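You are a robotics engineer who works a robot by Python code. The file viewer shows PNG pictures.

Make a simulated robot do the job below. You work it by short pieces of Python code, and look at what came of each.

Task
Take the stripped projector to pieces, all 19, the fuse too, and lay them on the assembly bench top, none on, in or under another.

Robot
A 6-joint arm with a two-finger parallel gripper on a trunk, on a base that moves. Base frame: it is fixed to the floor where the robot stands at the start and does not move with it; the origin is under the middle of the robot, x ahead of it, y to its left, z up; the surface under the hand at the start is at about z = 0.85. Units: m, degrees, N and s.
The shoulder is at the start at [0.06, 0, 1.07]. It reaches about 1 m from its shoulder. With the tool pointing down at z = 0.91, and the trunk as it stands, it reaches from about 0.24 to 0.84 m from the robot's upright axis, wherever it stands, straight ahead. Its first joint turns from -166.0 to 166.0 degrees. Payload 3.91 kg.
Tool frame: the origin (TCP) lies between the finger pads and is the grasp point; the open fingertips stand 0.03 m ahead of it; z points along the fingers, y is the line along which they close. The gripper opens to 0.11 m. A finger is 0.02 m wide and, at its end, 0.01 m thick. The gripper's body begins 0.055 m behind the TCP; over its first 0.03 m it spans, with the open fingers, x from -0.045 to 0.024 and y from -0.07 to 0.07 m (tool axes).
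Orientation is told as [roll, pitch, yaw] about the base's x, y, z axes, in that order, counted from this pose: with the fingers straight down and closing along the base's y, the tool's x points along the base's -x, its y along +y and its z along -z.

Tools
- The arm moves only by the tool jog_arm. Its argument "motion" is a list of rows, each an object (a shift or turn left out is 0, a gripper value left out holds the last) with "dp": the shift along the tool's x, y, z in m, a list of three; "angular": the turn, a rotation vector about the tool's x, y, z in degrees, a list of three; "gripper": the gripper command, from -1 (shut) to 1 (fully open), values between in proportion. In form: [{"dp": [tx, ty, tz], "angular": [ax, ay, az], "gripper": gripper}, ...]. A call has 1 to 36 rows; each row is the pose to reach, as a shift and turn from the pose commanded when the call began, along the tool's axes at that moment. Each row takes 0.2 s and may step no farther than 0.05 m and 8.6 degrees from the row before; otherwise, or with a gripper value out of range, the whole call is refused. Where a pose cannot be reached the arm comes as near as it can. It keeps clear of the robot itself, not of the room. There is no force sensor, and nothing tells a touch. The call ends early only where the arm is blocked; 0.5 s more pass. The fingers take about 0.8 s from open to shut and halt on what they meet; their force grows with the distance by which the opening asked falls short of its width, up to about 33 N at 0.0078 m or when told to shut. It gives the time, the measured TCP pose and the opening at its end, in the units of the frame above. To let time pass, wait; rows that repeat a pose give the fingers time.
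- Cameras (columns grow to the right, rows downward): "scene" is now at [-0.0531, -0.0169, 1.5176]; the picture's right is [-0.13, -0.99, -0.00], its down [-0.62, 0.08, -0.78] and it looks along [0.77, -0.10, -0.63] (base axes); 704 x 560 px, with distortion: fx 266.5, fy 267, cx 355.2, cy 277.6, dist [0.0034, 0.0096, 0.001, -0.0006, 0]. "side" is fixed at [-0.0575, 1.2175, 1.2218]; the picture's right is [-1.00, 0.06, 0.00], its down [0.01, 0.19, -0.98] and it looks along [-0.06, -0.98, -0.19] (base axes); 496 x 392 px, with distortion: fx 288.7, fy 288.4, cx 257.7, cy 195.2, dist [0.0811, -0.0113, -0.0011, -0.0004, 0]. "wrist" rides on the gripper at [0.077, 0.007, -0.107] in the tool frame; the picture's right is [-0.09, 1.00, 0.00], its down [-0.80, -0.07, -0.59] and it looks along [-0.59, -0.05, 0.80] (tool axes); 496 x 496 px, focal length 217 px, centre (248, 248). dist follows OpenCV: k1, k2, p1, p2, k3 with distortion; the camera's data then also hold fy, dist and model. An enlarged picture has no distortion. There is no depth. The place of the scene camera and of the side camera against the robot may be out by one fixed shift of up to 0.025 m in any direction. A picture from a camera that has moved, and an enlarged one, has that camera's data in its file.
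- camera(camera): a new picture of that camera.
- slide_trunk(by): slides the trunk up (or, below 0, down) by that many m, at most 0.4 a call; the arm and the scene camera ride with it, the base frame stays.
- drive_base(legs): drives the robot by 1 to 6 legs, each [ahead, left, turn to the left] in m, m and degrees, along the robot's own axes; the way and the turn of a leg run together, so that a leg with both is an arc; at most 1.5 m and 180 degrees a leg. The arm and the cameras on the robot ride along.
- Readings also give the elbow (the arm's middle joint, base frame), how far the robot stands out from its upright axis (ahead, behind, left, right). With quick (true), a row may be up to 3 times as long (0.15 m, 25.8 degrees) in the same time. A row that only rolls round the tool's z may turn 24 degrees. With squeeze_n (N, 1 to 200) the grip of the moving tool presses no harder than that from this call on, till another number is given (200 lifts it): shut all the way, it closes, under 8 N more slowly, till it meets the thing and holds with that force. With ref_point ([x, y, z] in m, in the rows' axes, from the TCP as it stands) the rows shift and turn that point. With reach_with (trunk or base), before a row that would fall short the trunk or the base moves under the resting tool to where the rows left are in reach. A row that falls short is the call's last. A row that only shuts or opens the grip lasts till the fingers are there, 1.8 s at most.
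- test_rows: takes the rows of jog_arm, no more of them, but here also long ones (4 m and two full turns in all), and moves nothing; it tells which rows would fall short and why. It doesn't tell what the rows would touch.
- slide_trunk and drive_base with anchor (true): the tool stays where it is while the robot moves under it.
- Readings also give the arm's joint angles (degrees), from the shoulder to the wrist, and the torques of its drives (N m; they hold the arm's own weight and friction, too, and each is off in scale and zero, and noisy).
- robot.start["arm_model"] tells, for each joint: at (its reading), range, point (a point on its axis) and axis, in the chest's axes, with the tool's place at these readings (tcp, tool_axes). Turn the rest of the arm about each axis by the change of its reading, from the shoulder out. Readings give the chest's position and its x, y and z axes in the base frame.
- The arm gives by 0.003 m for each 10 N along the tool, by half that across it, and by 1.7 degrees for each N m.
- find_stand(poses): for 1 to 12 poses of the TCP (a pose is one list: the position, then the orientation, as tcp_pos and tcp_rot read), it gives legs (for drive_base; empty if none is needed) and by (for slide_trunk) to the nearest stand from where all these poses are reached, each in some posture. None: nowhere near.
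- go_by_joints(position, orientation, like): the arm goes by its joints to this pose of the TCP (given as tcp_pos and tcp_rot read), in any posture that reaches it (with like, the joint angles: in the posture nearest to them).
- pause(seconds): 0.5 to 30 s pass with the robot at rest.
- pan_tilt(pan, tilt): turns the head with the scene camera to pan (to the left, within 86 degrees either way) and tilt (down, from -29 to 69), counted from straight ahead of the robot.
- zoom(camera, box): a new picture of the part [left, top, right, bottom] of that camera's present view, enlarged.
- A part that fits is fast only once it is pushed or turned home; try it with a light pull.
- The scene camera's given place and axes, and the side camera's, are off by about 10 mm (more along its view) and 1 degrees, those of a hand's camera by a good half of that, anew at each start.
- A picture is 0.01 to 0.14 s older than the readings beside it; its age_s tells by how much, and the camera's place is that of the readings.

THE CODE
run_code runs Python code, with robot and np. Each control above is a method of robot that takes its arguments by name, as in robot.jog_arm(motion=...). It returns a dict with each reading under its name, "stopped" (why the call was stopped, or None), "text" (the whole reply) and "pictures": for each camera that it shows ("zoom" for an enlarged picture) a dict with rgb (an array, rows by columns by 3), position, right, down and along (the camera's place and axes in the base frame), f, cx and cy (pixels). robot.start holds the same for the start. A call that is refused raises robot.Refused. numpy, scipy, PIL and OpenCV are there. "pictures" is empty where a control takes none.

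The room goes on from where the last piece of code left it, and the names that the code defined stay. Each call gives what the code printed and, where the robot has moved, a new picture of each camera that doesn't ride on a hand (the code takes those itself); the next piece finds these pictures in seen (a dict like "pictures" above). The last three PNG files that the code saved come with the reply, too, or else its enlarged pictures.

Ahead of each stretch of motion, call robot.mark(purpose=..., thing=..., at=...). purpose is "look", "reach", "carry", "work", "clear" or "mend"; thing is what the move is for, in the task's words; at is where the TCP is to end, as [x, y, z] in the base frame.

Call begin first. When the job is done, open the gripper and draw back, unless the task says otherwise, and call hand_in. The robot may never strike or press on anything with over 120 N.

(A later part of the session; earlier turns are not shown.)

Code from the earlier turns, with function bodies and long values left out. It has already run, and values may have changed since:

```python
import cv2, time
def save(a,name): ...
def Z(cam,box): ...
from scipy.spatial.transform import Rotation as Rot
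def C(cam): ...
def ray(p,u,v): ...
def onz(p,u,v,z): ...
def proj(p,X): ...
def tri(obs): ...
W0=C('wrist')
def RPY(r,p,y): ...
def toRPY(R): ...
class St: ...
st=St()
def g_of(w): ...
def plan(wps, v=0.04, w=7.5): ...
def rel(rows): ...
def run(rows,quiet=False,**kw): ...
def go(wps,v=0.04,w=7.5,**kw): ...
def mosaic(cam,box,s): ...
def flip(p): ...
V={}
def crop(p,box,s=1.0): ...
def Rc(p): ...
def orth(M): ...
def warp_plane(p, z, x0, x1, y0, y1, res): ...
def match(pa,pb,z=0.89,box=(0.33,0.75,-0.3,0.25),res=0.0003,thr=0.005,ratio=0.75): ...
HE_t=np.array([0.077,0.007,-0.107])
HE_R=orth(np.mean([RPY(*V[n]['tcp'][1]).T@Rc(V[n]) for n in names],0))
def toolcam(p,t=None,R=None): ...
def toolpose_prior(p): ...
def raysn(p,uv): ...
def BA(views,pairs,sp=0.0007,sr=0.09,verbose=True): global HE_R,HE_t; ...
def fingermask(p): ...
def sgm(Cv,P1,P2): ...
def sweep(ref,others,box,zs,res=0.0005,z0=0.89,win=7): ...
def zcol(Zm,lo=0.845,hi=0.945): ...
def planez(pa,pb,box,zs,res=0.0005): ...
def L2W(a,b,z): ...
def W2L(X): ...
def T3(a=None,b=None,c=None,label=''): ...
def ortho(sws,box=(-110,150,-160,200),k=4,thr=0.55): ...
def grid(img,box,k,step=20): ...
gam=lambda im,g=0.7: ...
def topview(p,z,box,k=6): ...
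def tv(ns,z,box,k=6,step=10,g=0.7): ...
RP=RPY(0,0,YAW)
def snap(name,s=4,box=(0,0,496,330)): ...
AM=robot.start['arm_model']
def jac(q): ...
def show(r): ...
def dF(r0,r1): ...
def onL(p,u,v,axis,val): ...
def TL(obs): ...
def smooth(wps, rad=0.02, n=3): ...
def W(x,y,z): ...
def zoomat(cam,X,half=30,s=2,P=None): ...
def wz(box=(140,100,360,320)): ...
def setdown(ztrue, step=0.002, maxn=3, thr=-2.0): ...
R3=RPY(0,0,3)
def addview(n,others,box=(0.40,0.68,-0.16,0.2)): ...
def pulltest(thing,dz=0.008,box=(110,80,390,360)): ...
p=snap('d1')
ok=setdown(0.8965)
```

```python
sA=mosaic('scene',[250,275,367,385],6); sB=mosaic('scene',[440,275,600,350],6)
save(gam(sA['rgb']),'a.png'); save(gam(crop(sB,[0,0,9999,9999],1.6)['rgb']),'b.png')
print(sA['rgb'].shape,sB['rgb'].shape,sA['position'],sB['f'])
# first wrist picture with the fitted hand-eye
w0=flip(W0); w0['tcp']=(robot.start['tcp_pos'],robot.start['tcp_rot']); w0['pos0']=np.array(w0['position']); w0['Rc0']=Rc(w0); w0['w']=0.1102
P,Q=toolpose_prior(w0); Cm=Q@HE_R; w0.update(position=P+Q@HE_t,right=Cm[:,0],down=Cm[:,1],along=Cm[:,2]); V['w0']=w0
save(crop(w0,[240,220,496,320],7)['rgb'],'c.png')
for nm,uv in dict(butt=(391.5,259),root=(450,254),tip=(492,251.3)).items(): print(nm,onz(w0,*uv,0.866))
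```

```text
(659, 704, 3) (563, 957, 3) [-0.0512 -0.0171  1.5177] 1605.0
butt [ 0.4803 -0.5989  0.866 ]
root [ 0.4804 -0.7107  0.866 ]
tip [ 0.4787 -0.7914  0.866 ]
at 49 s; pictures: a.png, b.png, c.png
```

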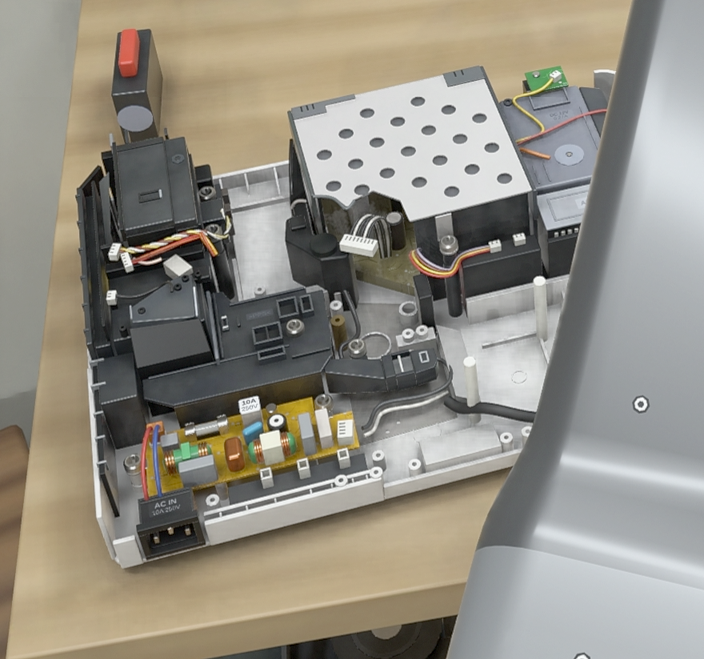

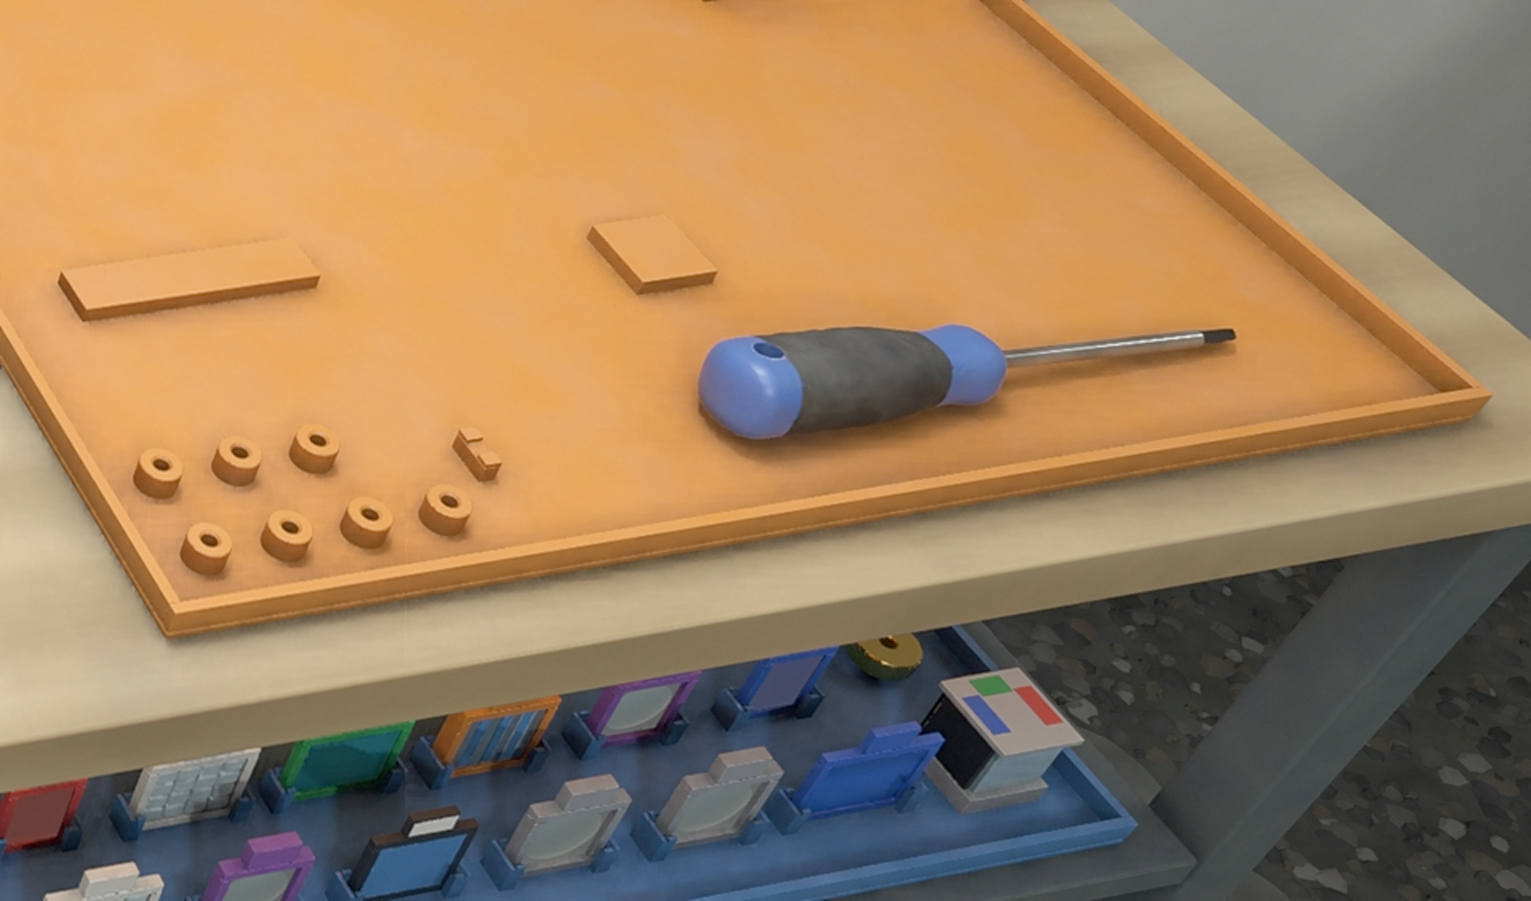

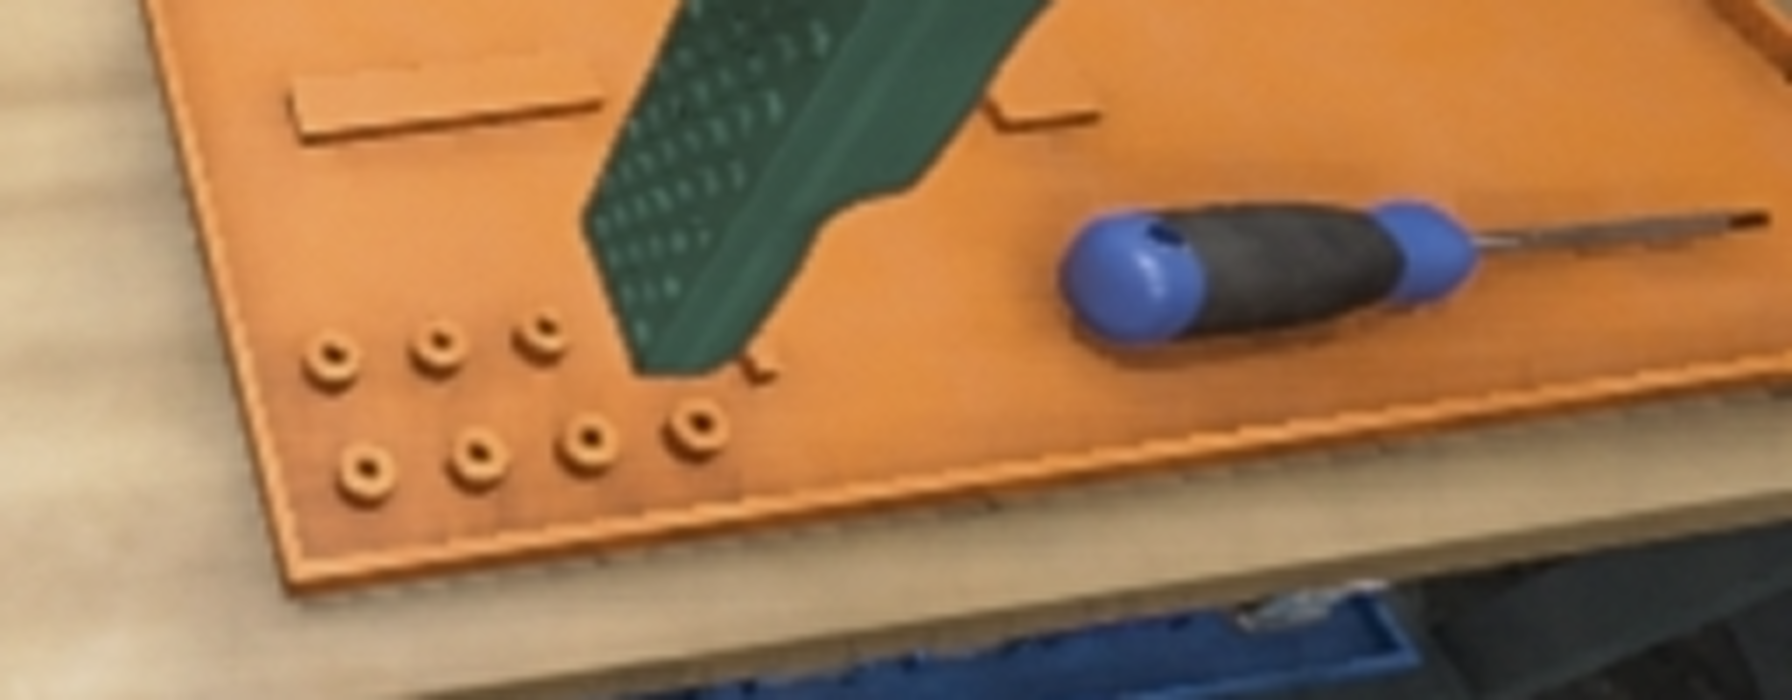

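```python
def Rtilt(yaw,tilt):
    # tool turned by yaw, fingers tipped by tilt toward the camera side
    return RPY(0,0,yaw)@Rot.from_euler('y',tilt,degrees=True).as_matrix()
Rg=Rtilt(90,62); print(Rg.round(2),toRPY(Rg))
cross=W(0.48,-0.645,0.8675); Pg=cross-Rg[:,2]*0.02
rows=[(W(0.665,-0.325,0.98),R3,0),(W(0.52,-0.50,1.0),Rtilt(60,30),0),(Pg-Rg[:,2]*0.06+[0,0,0.02],Rg,0),(Pg,Rg,0)]
t=robot.test_rows(motion=rel(rows)); print(t['text'])
```

```text
[[-0.   -1.   -0.  ]
 [-0.47  0.   -0.88]
 [ 0.88  0.   -0.47]] [ 0. 62. 90.]
every row is in reach
at 49 s; pictures: scene, side
```

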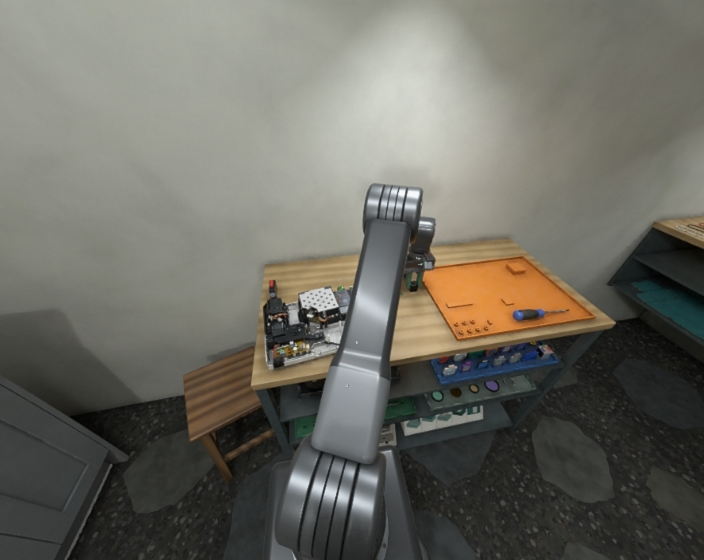

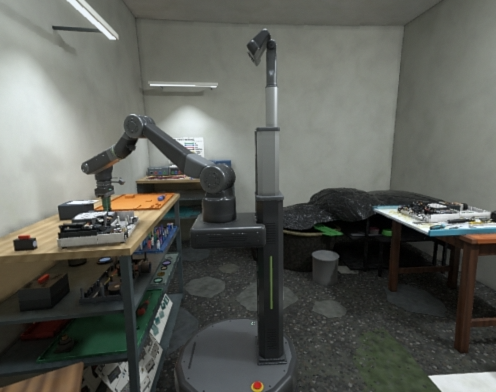

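```python
CH=np.array([0.0008,-0.0005,1.0695])
def fk(q):
    Rm=np.eye(3)
    for i in range(7):
        if i==2: continue
        a=np.array(AM['axis'][i],float); Rm=Rm@Rot.from_rotvec(a/np.linalg.norm(a)*np.radians(q[i]-AM['at'][i])).as_matrix()
    J,tcp,pts,ax=jac(q); return tcp+CH,Rm@np.array(AM['tool_axes']).T,J
def ik(P,Q,q0):
    q=np.array(q0,float); idx=[0,1,3,4,5,6]
    for _ in range(40):
        p,R,J=fk(q); e=np.concatenate([P-p,Rot.from_matrix(Q@R.T).as_rotvec()])
        if np.abs(e).max()<1e-6: break
        dq=np.linalg.solve(J@J.T+1e-8*np.eye(6),J@e); q[idx]+=np.degrees(np.clip(dq,-0.2,0.2))
    return q
def ikpath(rows,every=3):
    q=np.array(st.last['joint angles'])
    for i,(P,Q,G) in enumerate(rows):
        q=ik(P,Q,q)
        if i%every==0 or i==len(rows)-1: print(i,P.round(3),q.round(0))
    return q
mid=(W(0.53,-0.54,1.0),Rtilt(55,30),g_of(0.06),0.04)
pre=(Pg-Rg[:,2]*0.045+[0,0,0.025],Rg,g_of(0.06),0.03)
ikpath(plan([(W(0.665,-0.325,0.98),R3,0),mid,pre,(Pg,Rg,0)]))
robot.mark(purpose='clear',thing='speaker',at=[0.665,-0.325,0.96])
r=go([(st.p+[0,0,0.001],None,g_of(0.04))],quiet=True)
robot.mark(purpose='reach',thing='screwdriver',at=[float(x) for x in Pg])
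r=go(smooth([(W(0.665,-0.325,0.975),R3,g_of(0.04),0.03),mid],0.02))
p=snap('s1'); save(p['rgb'],'a.png')
```

```text
0 [ 0.665 -0.325  0.922] [ 23.  64.   0.  47.   0.  69. -26.]
3 [ 0.648 -0.352  0.982] [ 25.  61.   0.  44.  -3.  78. -33.]
6 [ 0.598 -0.432  0.99 ] [ 29.  63.   0.  42. -15.  81. -55.]
9 [ 0.547 -0.513  0.998] [ 34.  63.   0.  44. -27.  76. -75.]
12 [ 0.516 -0.554  0.978] [ 37.  62.   0.  58. -46.  59. -77.]
15 [ 0.494 -0.574  0.945] [ 41.  62.   0.  74. -81.  43. -57.]
18 [ 0.48  -0.607  0.9  ] [  48.   67.    0.   76. -113.   40.  -38.]
19 [ 0.48  -0.627  0.877] [  49.   71.    0.   72. -114.   39.  -38.]
t 53.2 L [ -54.3 -539.5 1001.6] pos [0.5326, -0.5412, 1.0016] rot [0.4, 30.0, 55.4] w 0.06 stop None 
  err mm [ 2.6 -1.2  1.6] J [36.1, 62.9, 0.0, 45.6, -31.6, 73.6, -81.7] T [0.79, -29.78, -0.08, -8.06, -1.37, -0.01, 0.11]
at 53 s; pictures: scene, side, a.png
```

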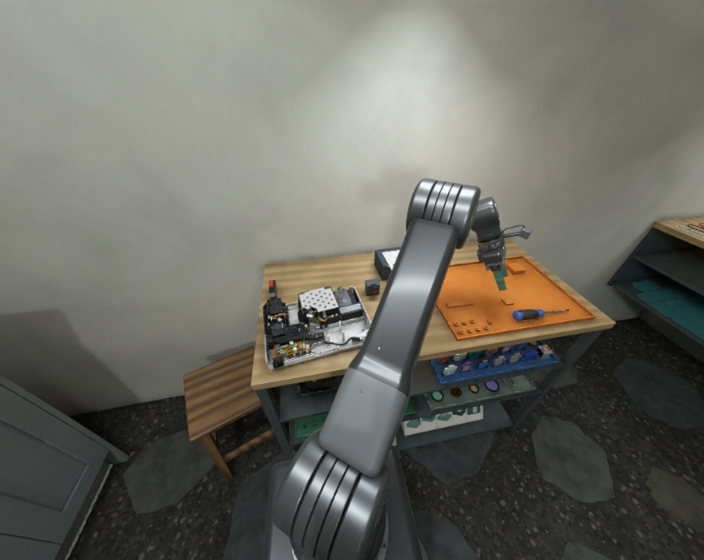

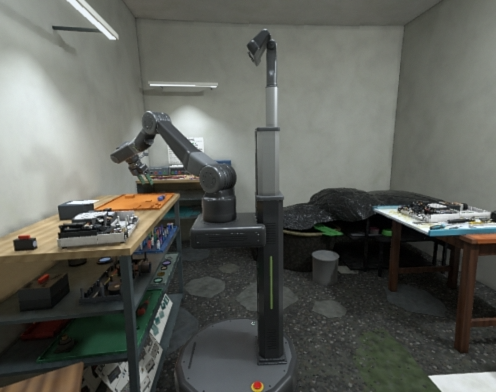

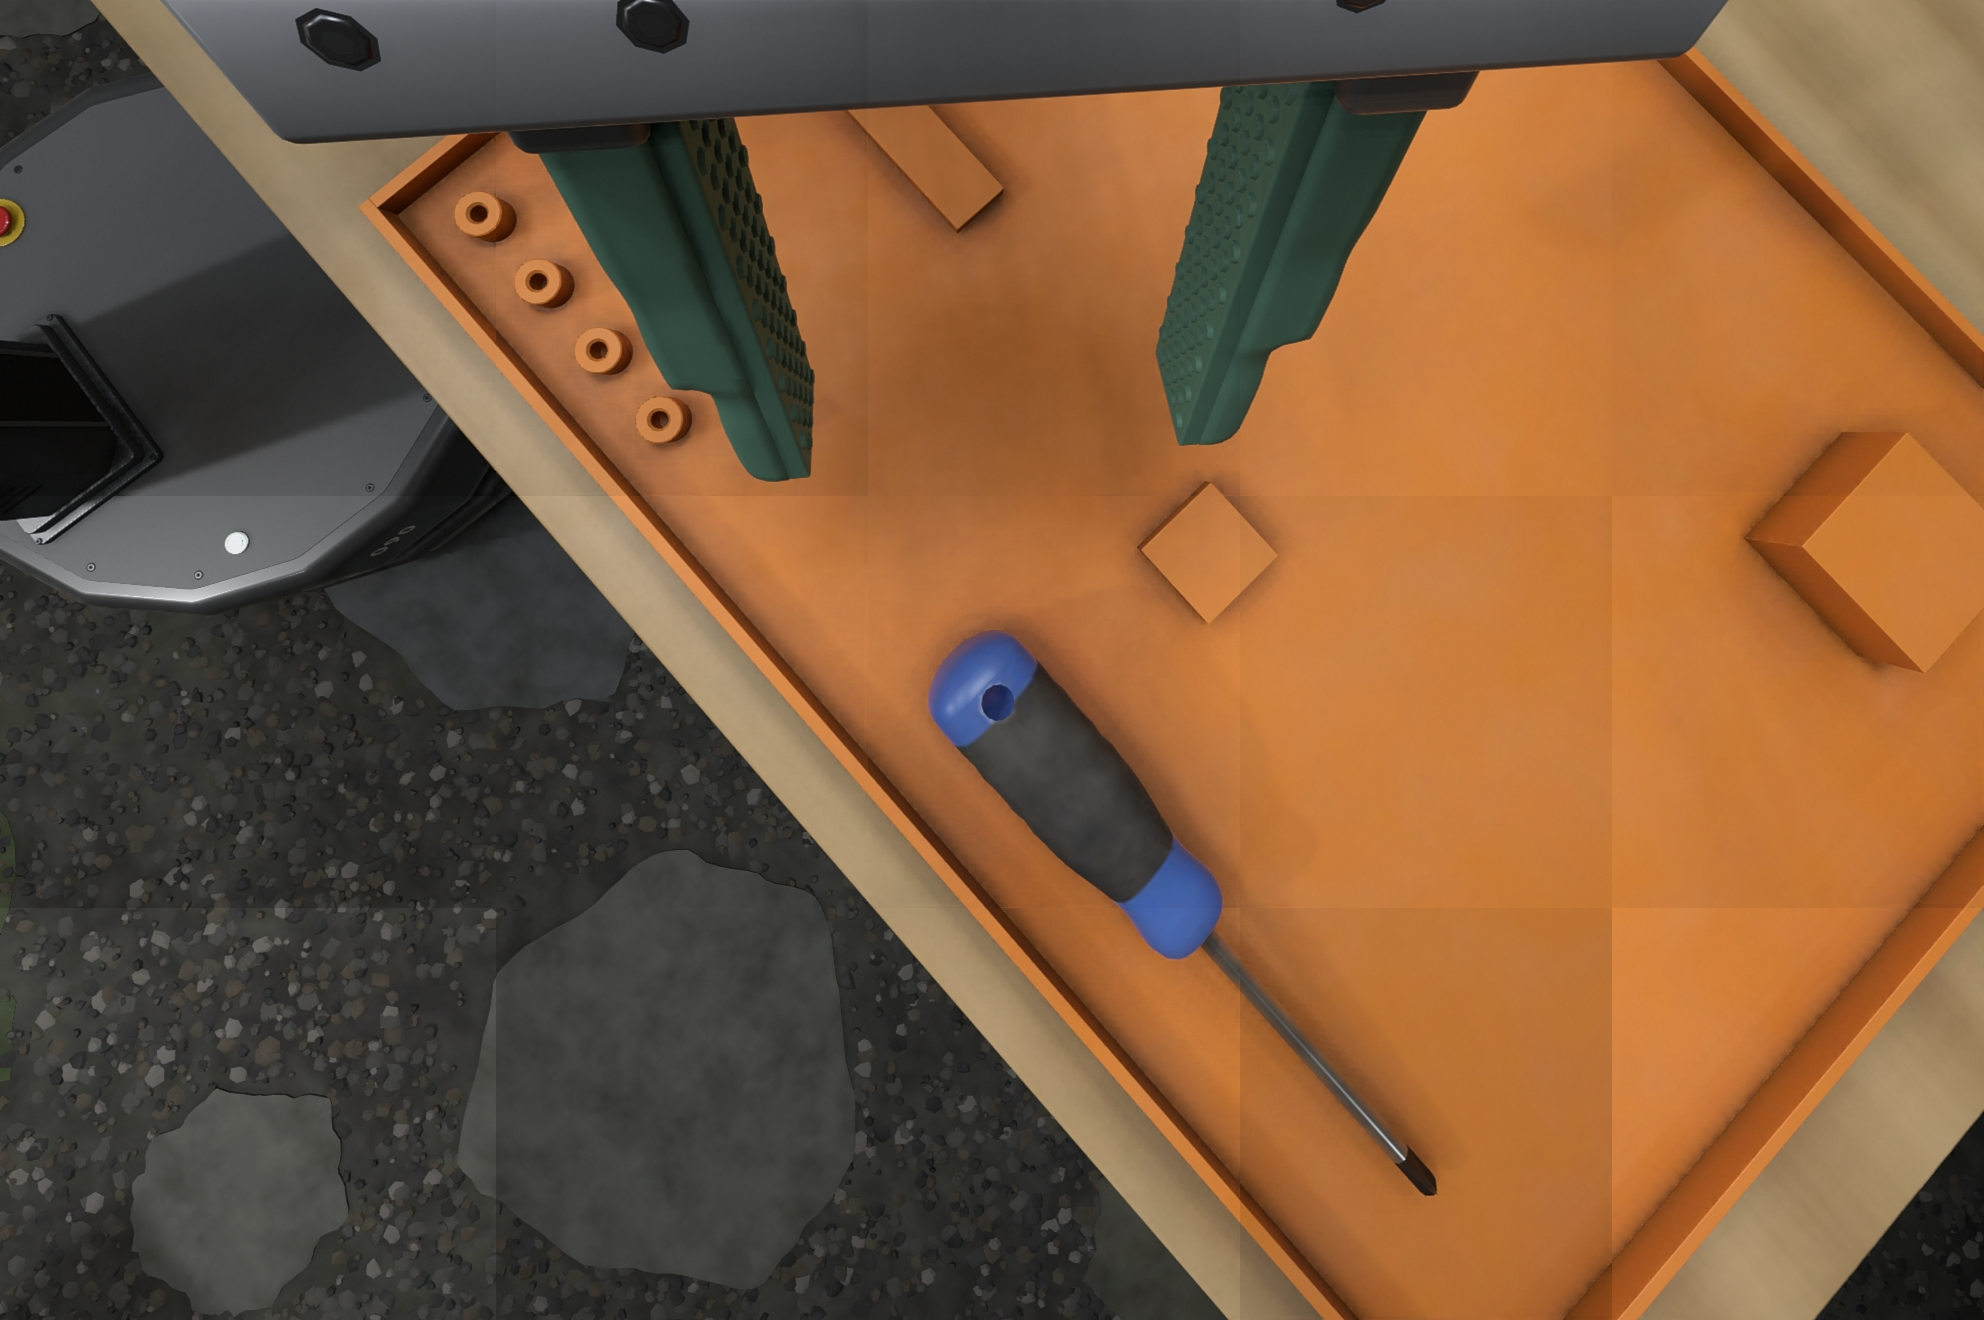

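```python
def TW(obs):
    X,e=tri([(V[n] if isinstance(n,str) else n,u,v) for n,u,v in obs]); return X.round(4),e
f7=lambda u,v:(240+(u+0.5)/7-0.5,220+(v+0.5)/7-0.5)
print('tip',TW([('s1',1433,1192),('w0',*f7(1768,218))]))
print('black start',TW([('s1',1402,1156),('w0',*f7(1729,220))]))
print('hole',TW([('s1',997,703),('w0',*f7(1165,233))]))
print('holders',TW([('s1',478,212),('w0',*f7(368,469))]),TW([('s1',659,419),('w0',*f7(700,421))]))
print('rim corner',TW([('s1',372,206),('w0',*f7(293,577))]))
print('prop',TW([('s1',1140,548),('w0',*f7(1008,118))]))
def topW(p,z,box,k=6):
    x0,x1,y0,y1=box; A,B=np.meshgrid(np.arange(x1,x0,-1/k),np.arange(y1,y0,-1/k),indexing='ij')
    uv=proj(p,np.stack([A.ravel(),B.ravel(),np.full(A.size,z)],1)/1000).astype(np.float32)
    return grid(gam(cv2.remap(p['rgb'],uv[:,0].reshape(A.shape),uv[:,1].reshape(A.shape),cv2.INTER_CUBIC)),box,k,10)
save(np.vstack([topW(V[n],867,(420,520,-810,-580),8) for n in ('s1','w0')]),'a.png')
tipz=flip(Z('wrist',[97,0,180,83])); save(crop(tipz,[100,50,400,350],4)['rgb'],'b.png')
```

```text
tip (array([ 0.4848, -0.8052,  0.8575]), [0.0002, 0.0002])
black start (array([ 0.4843, -0.7916,  0.859 ]), [0.0002, 0.0002])
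hole (array([ 0.4794, -0.6154,  0.8841]), [0.0005, 0.0005])
holders (array([ 0.4459, -0.4094,  0.8619]), [0.0002, 0.0002]) (array([ 0.4504, -0.4936,  0.8618]), [0.0003, 0.0003])
rim corner (array([ 0.4216, -0.3867,  0.8596]), [0.0003, 0.0003])
prop (array([ 0.537 , -0.6153,  0.8593]), [0.0003, 0.0003])
at 53 s; pictures: a.png, b.png
```

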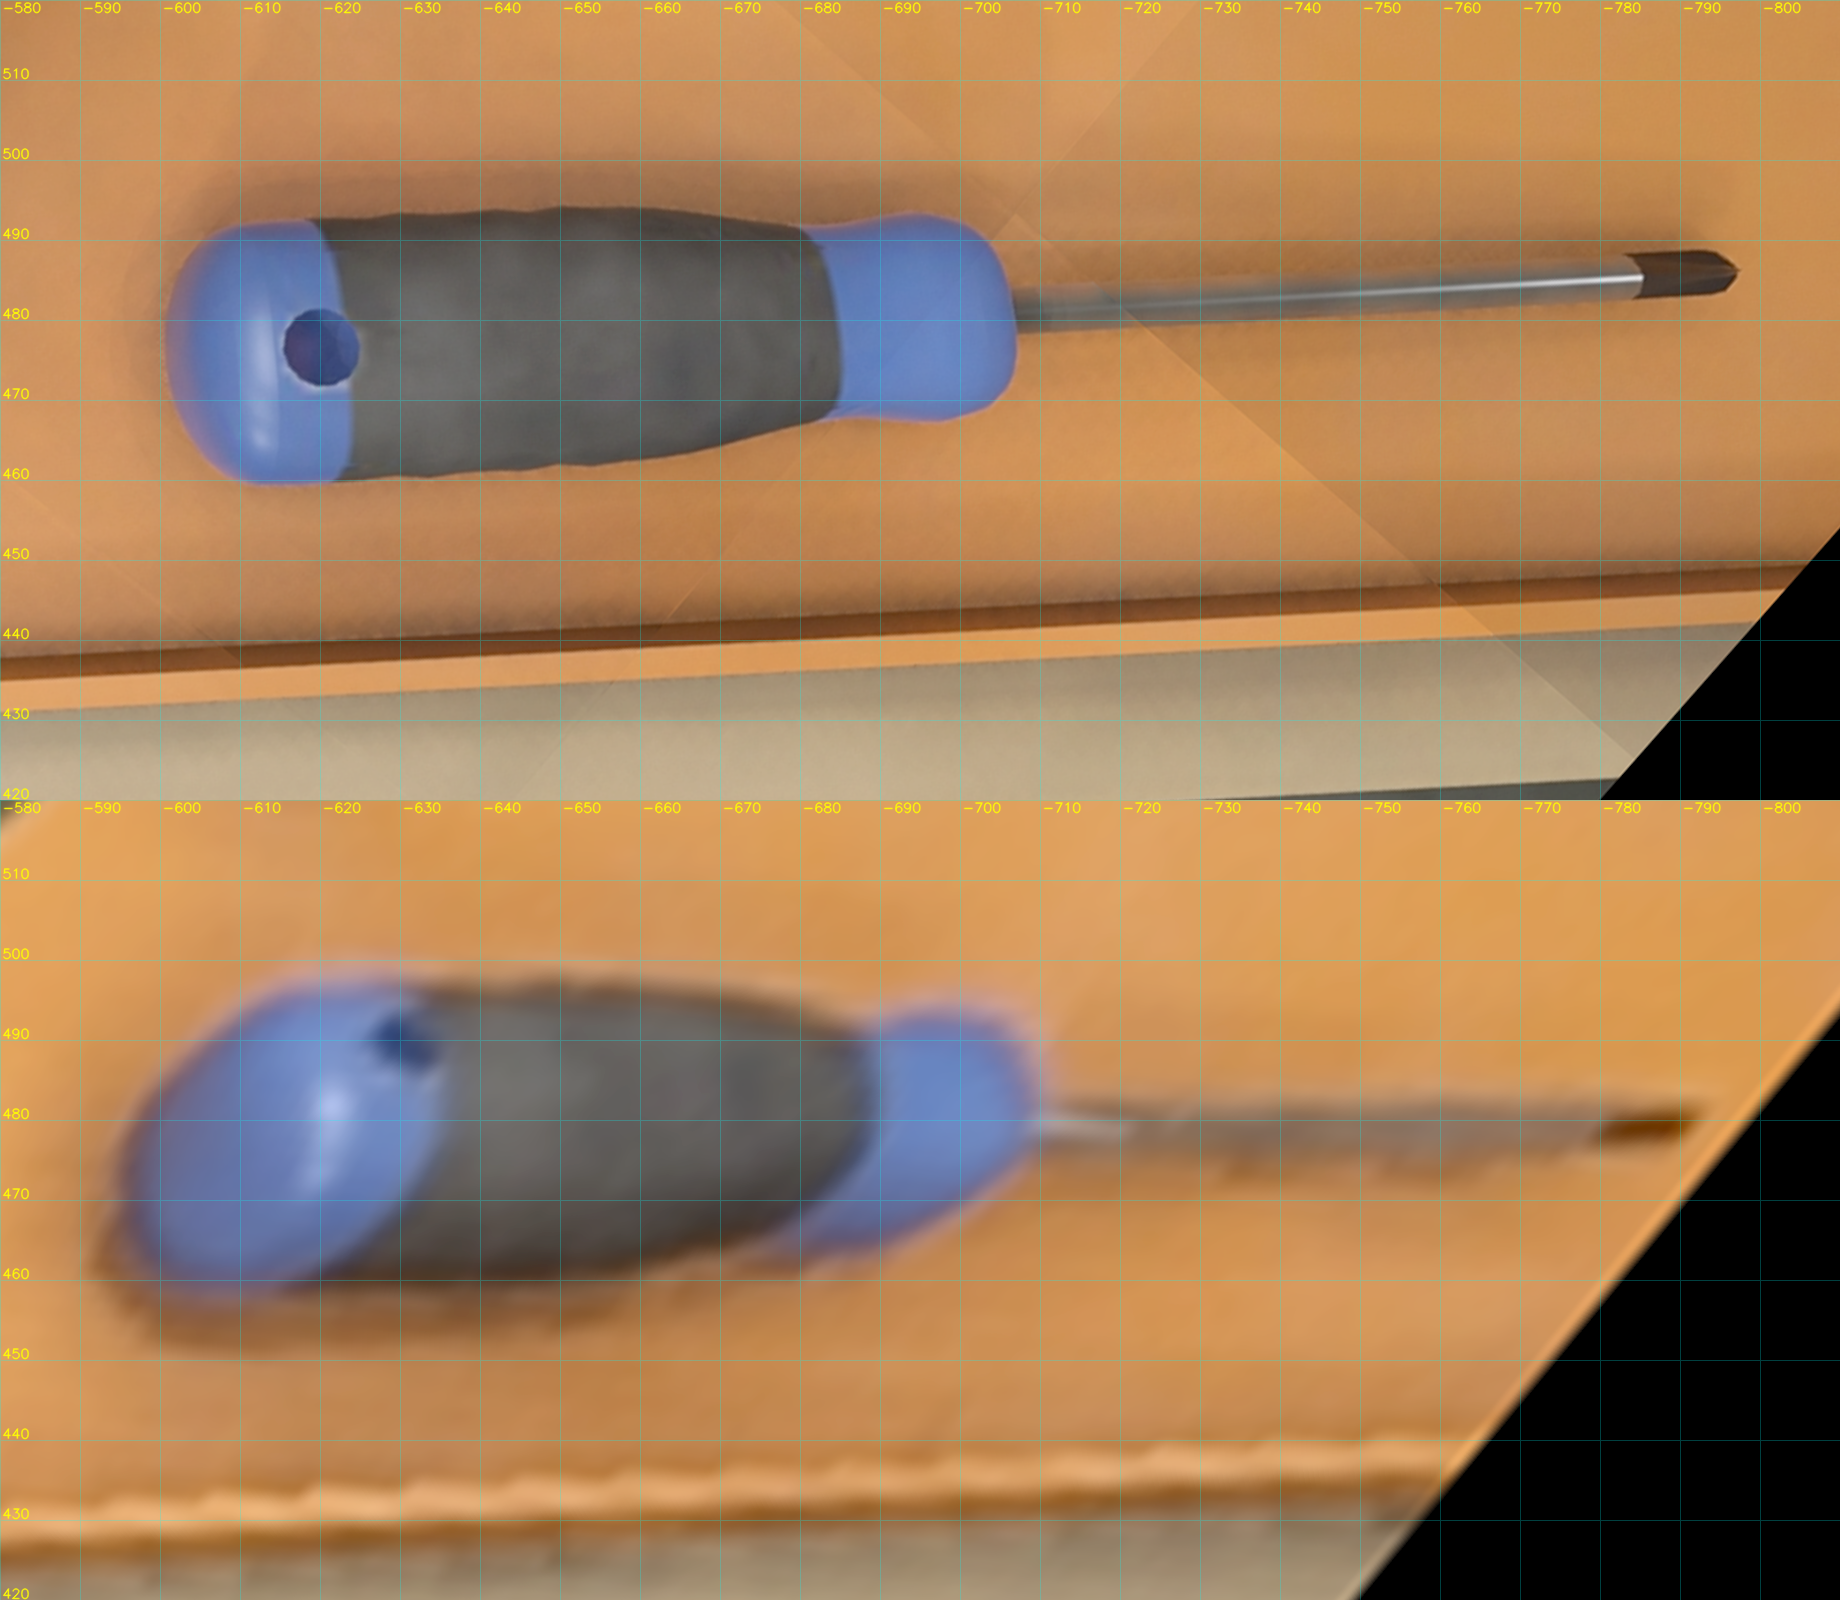

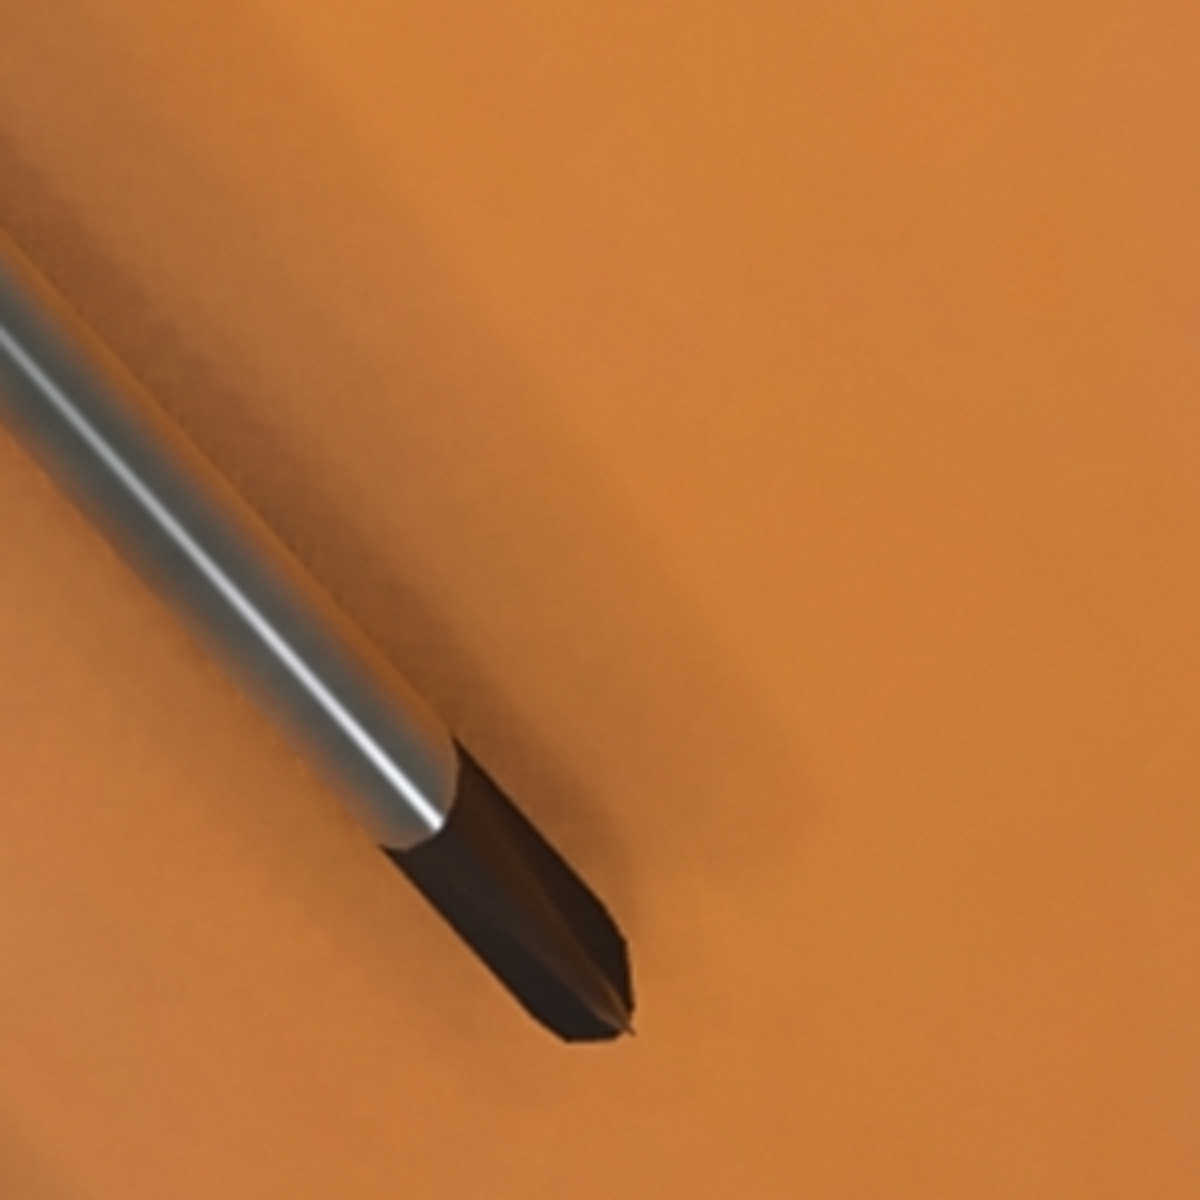

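```python
Rg=Rtilt(92.7,62); cross=W(0.4779,-0.643,0.867); Pg=cross-Rg[:,2]*0.024; print(Pg)
st.p=st.p+(V['s1']['tool'][0]-st.p)*0.7
pre=Pg-Rg[:,2]*0.015+[0,0,0.022]
r=go([(pre+[0,0.01,0.03],Rg,g_of(0.048),0.03),(pre,Rg,g_of(0.048),0.016)])
p=snap('s2'); save(p['rgb'],'a.png'); print(p['tool'][0],toRPY(p['tool'][1]))
save(gam(zoomat('scene',cross+[0,0.05,0.03],50)['rgb']),'b.png')
```

```text
[ 0.4769 -0.6218  0.8783]
t 55.4 L [-118.7 -593.6  907.9] pos [0.4777, -0.6049, 0.9079] rot [0.5, 61.6, 93.1] w 0.0479 stop None 
  err mm [1.4 3.7 0.6] J [49.0, 65.5, 0.0, 78.6, -117.4, 38.0, -36.3] T [1.21, -27.57, 0.27, -5.2, -0.15, 0.71, 0.04]
[ 0.4776 -0.6049  0.908 ] [ 0.3973 61.5787 93.0565]
at 55 s; pictures: scene, side, a.png, b.png
```

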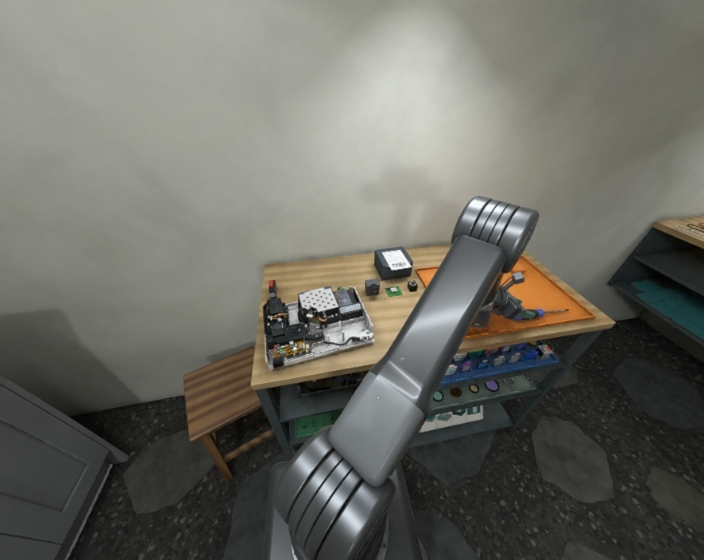

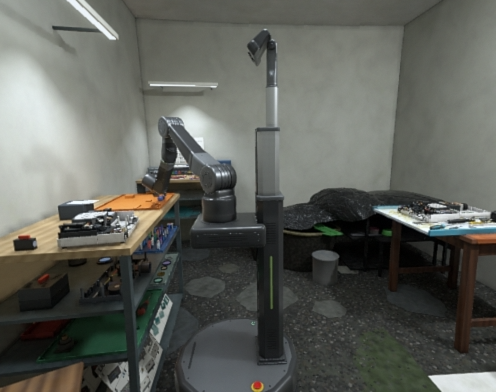

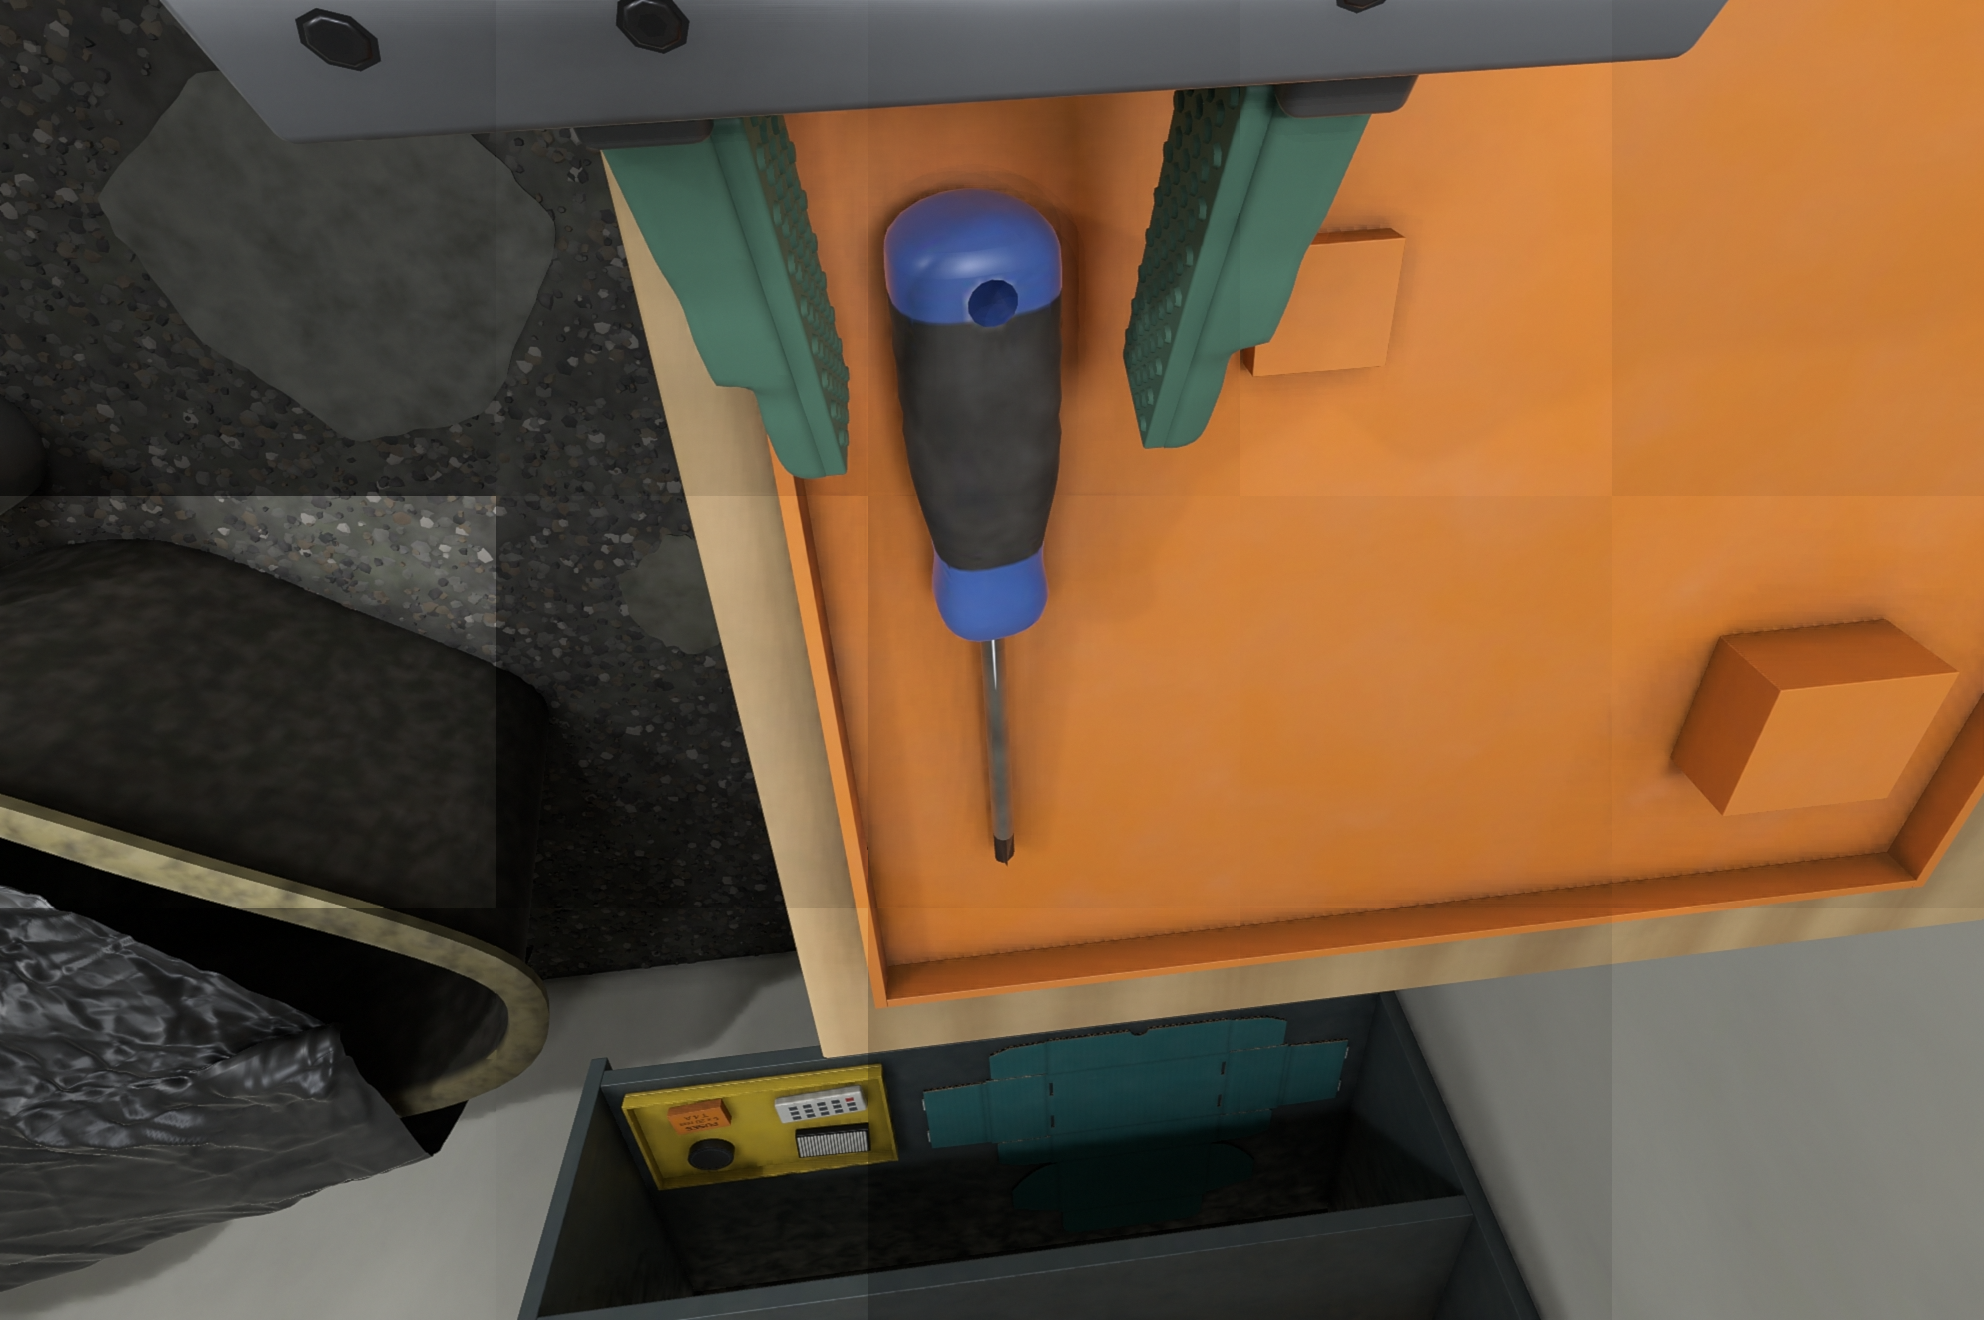

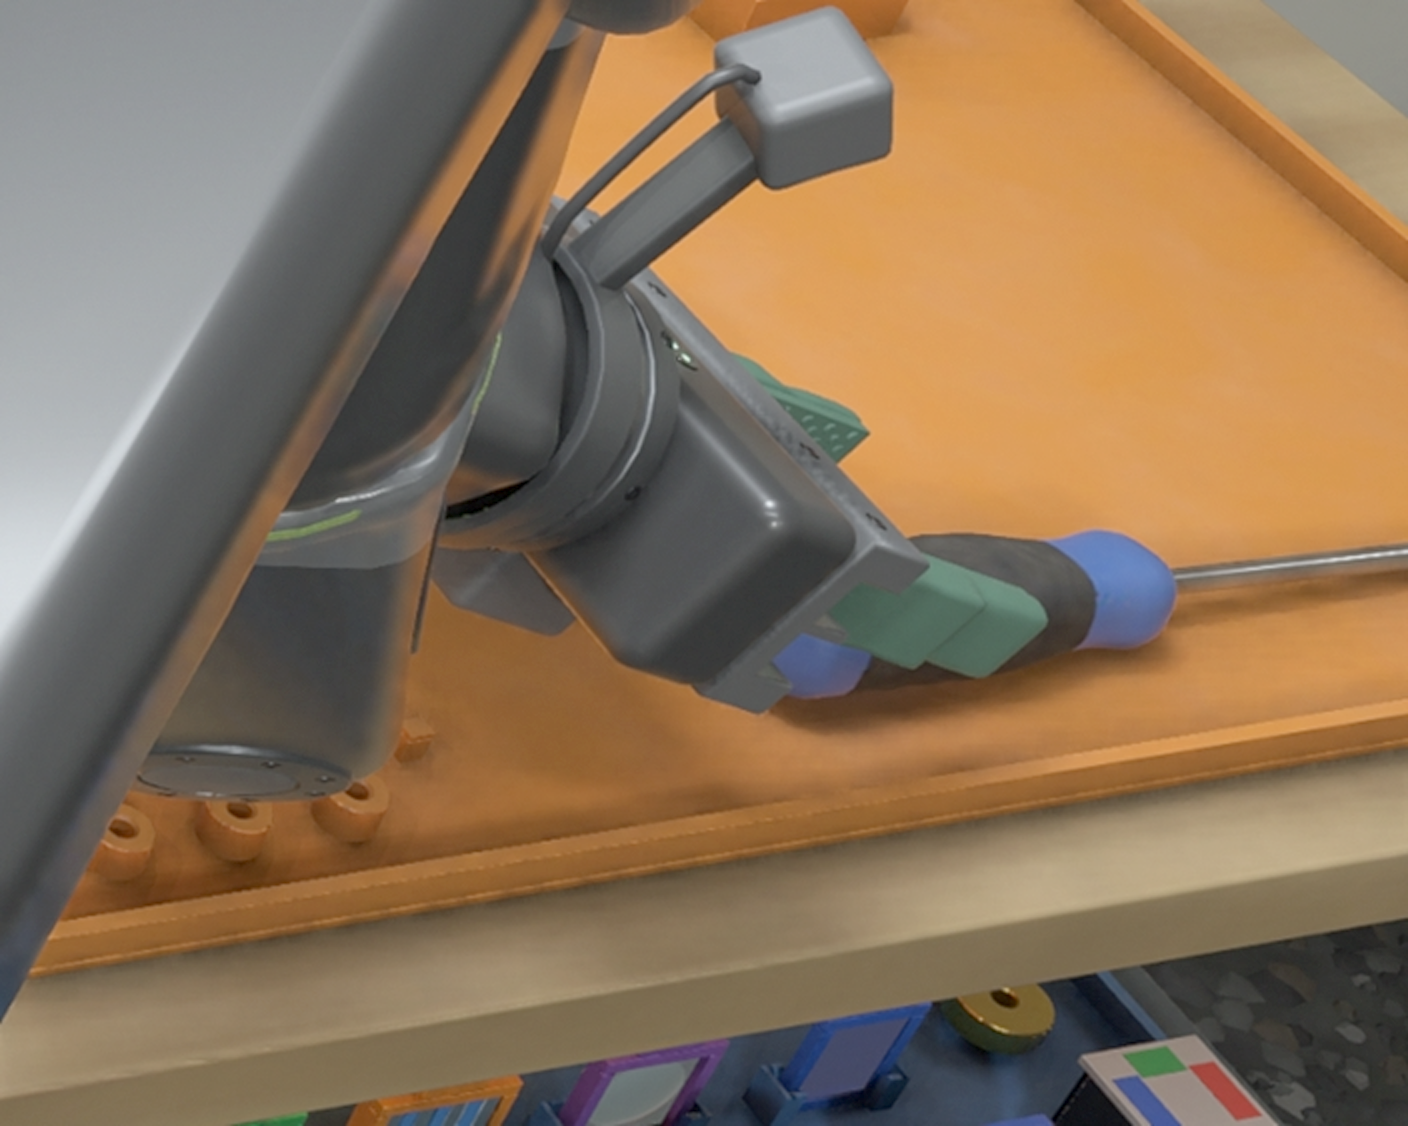

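```python
print('tip',TW([('s1',1435,1194),('s2',1006,865)]))
print('hole',TW([('s1',997,703),('s2',992,303)]))
print('prop top',TW([('s1',1277,553),('s2',1386,365)]),TW([('s1',1209,623),('s2',1253,375)]))
print('block base',TW([('s1',1745,539),('s2',1720,636)]),'top',TW([('s1',1803,546),('s2',1781,689)]))
save(np.vstack([topW(V[n],867,(440,510,-810,-580),8) for n in ('s1','s2')]),'a.png')
q=toolcam(V['s2']); P,Q=V['s2']['tool']
for uv in [(885,262),(1061,250),(903,432),(1061,420)]: print(Q.T@(onz(V['s2'],*uv,0.8675)-P), onz(V['s2'],*uv,0.8675))
print(Q.T@(onz(V['s2'],1006,865,0.8575)-P))
```

```text
tip (array([ 0.4854, -0.8016,  0.8624]), [0.0, 0.0])
hole (array([ 0.4795, -0.6152,  0.8847]), [0.0005, 0.0005])
prop top (array([ 0.5676, -0.6424,  0.8621]), [0.0001, 0.0001]) (array([ 0.5386, -0.6448,  0.8605]), [0.0004, 0.0004])
block base (array([ 0.6865, -0.7368,  0.8552]), [0.0005, 0.0005]) top (array([ 0.687 , -0.7368,  0.8738]), [0.0005, 0.0005])
[-0.0322  0.0172  0.0258] [ 0.4607 -0.6131  0.8675]
[-0.032  -0.0165  0.0259] [ 0.4943 -0.6116  0.8675]
[-0.0141  0.0172  0.0591] [ 0.4624 -0.6509  0.8675]
[-0.0139 -0.016   0.0592] [ 0.4956 -0.6496  0.8675]
[0.0528 0.0012 0.2037]
at 55 s; pictures: a.png
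```

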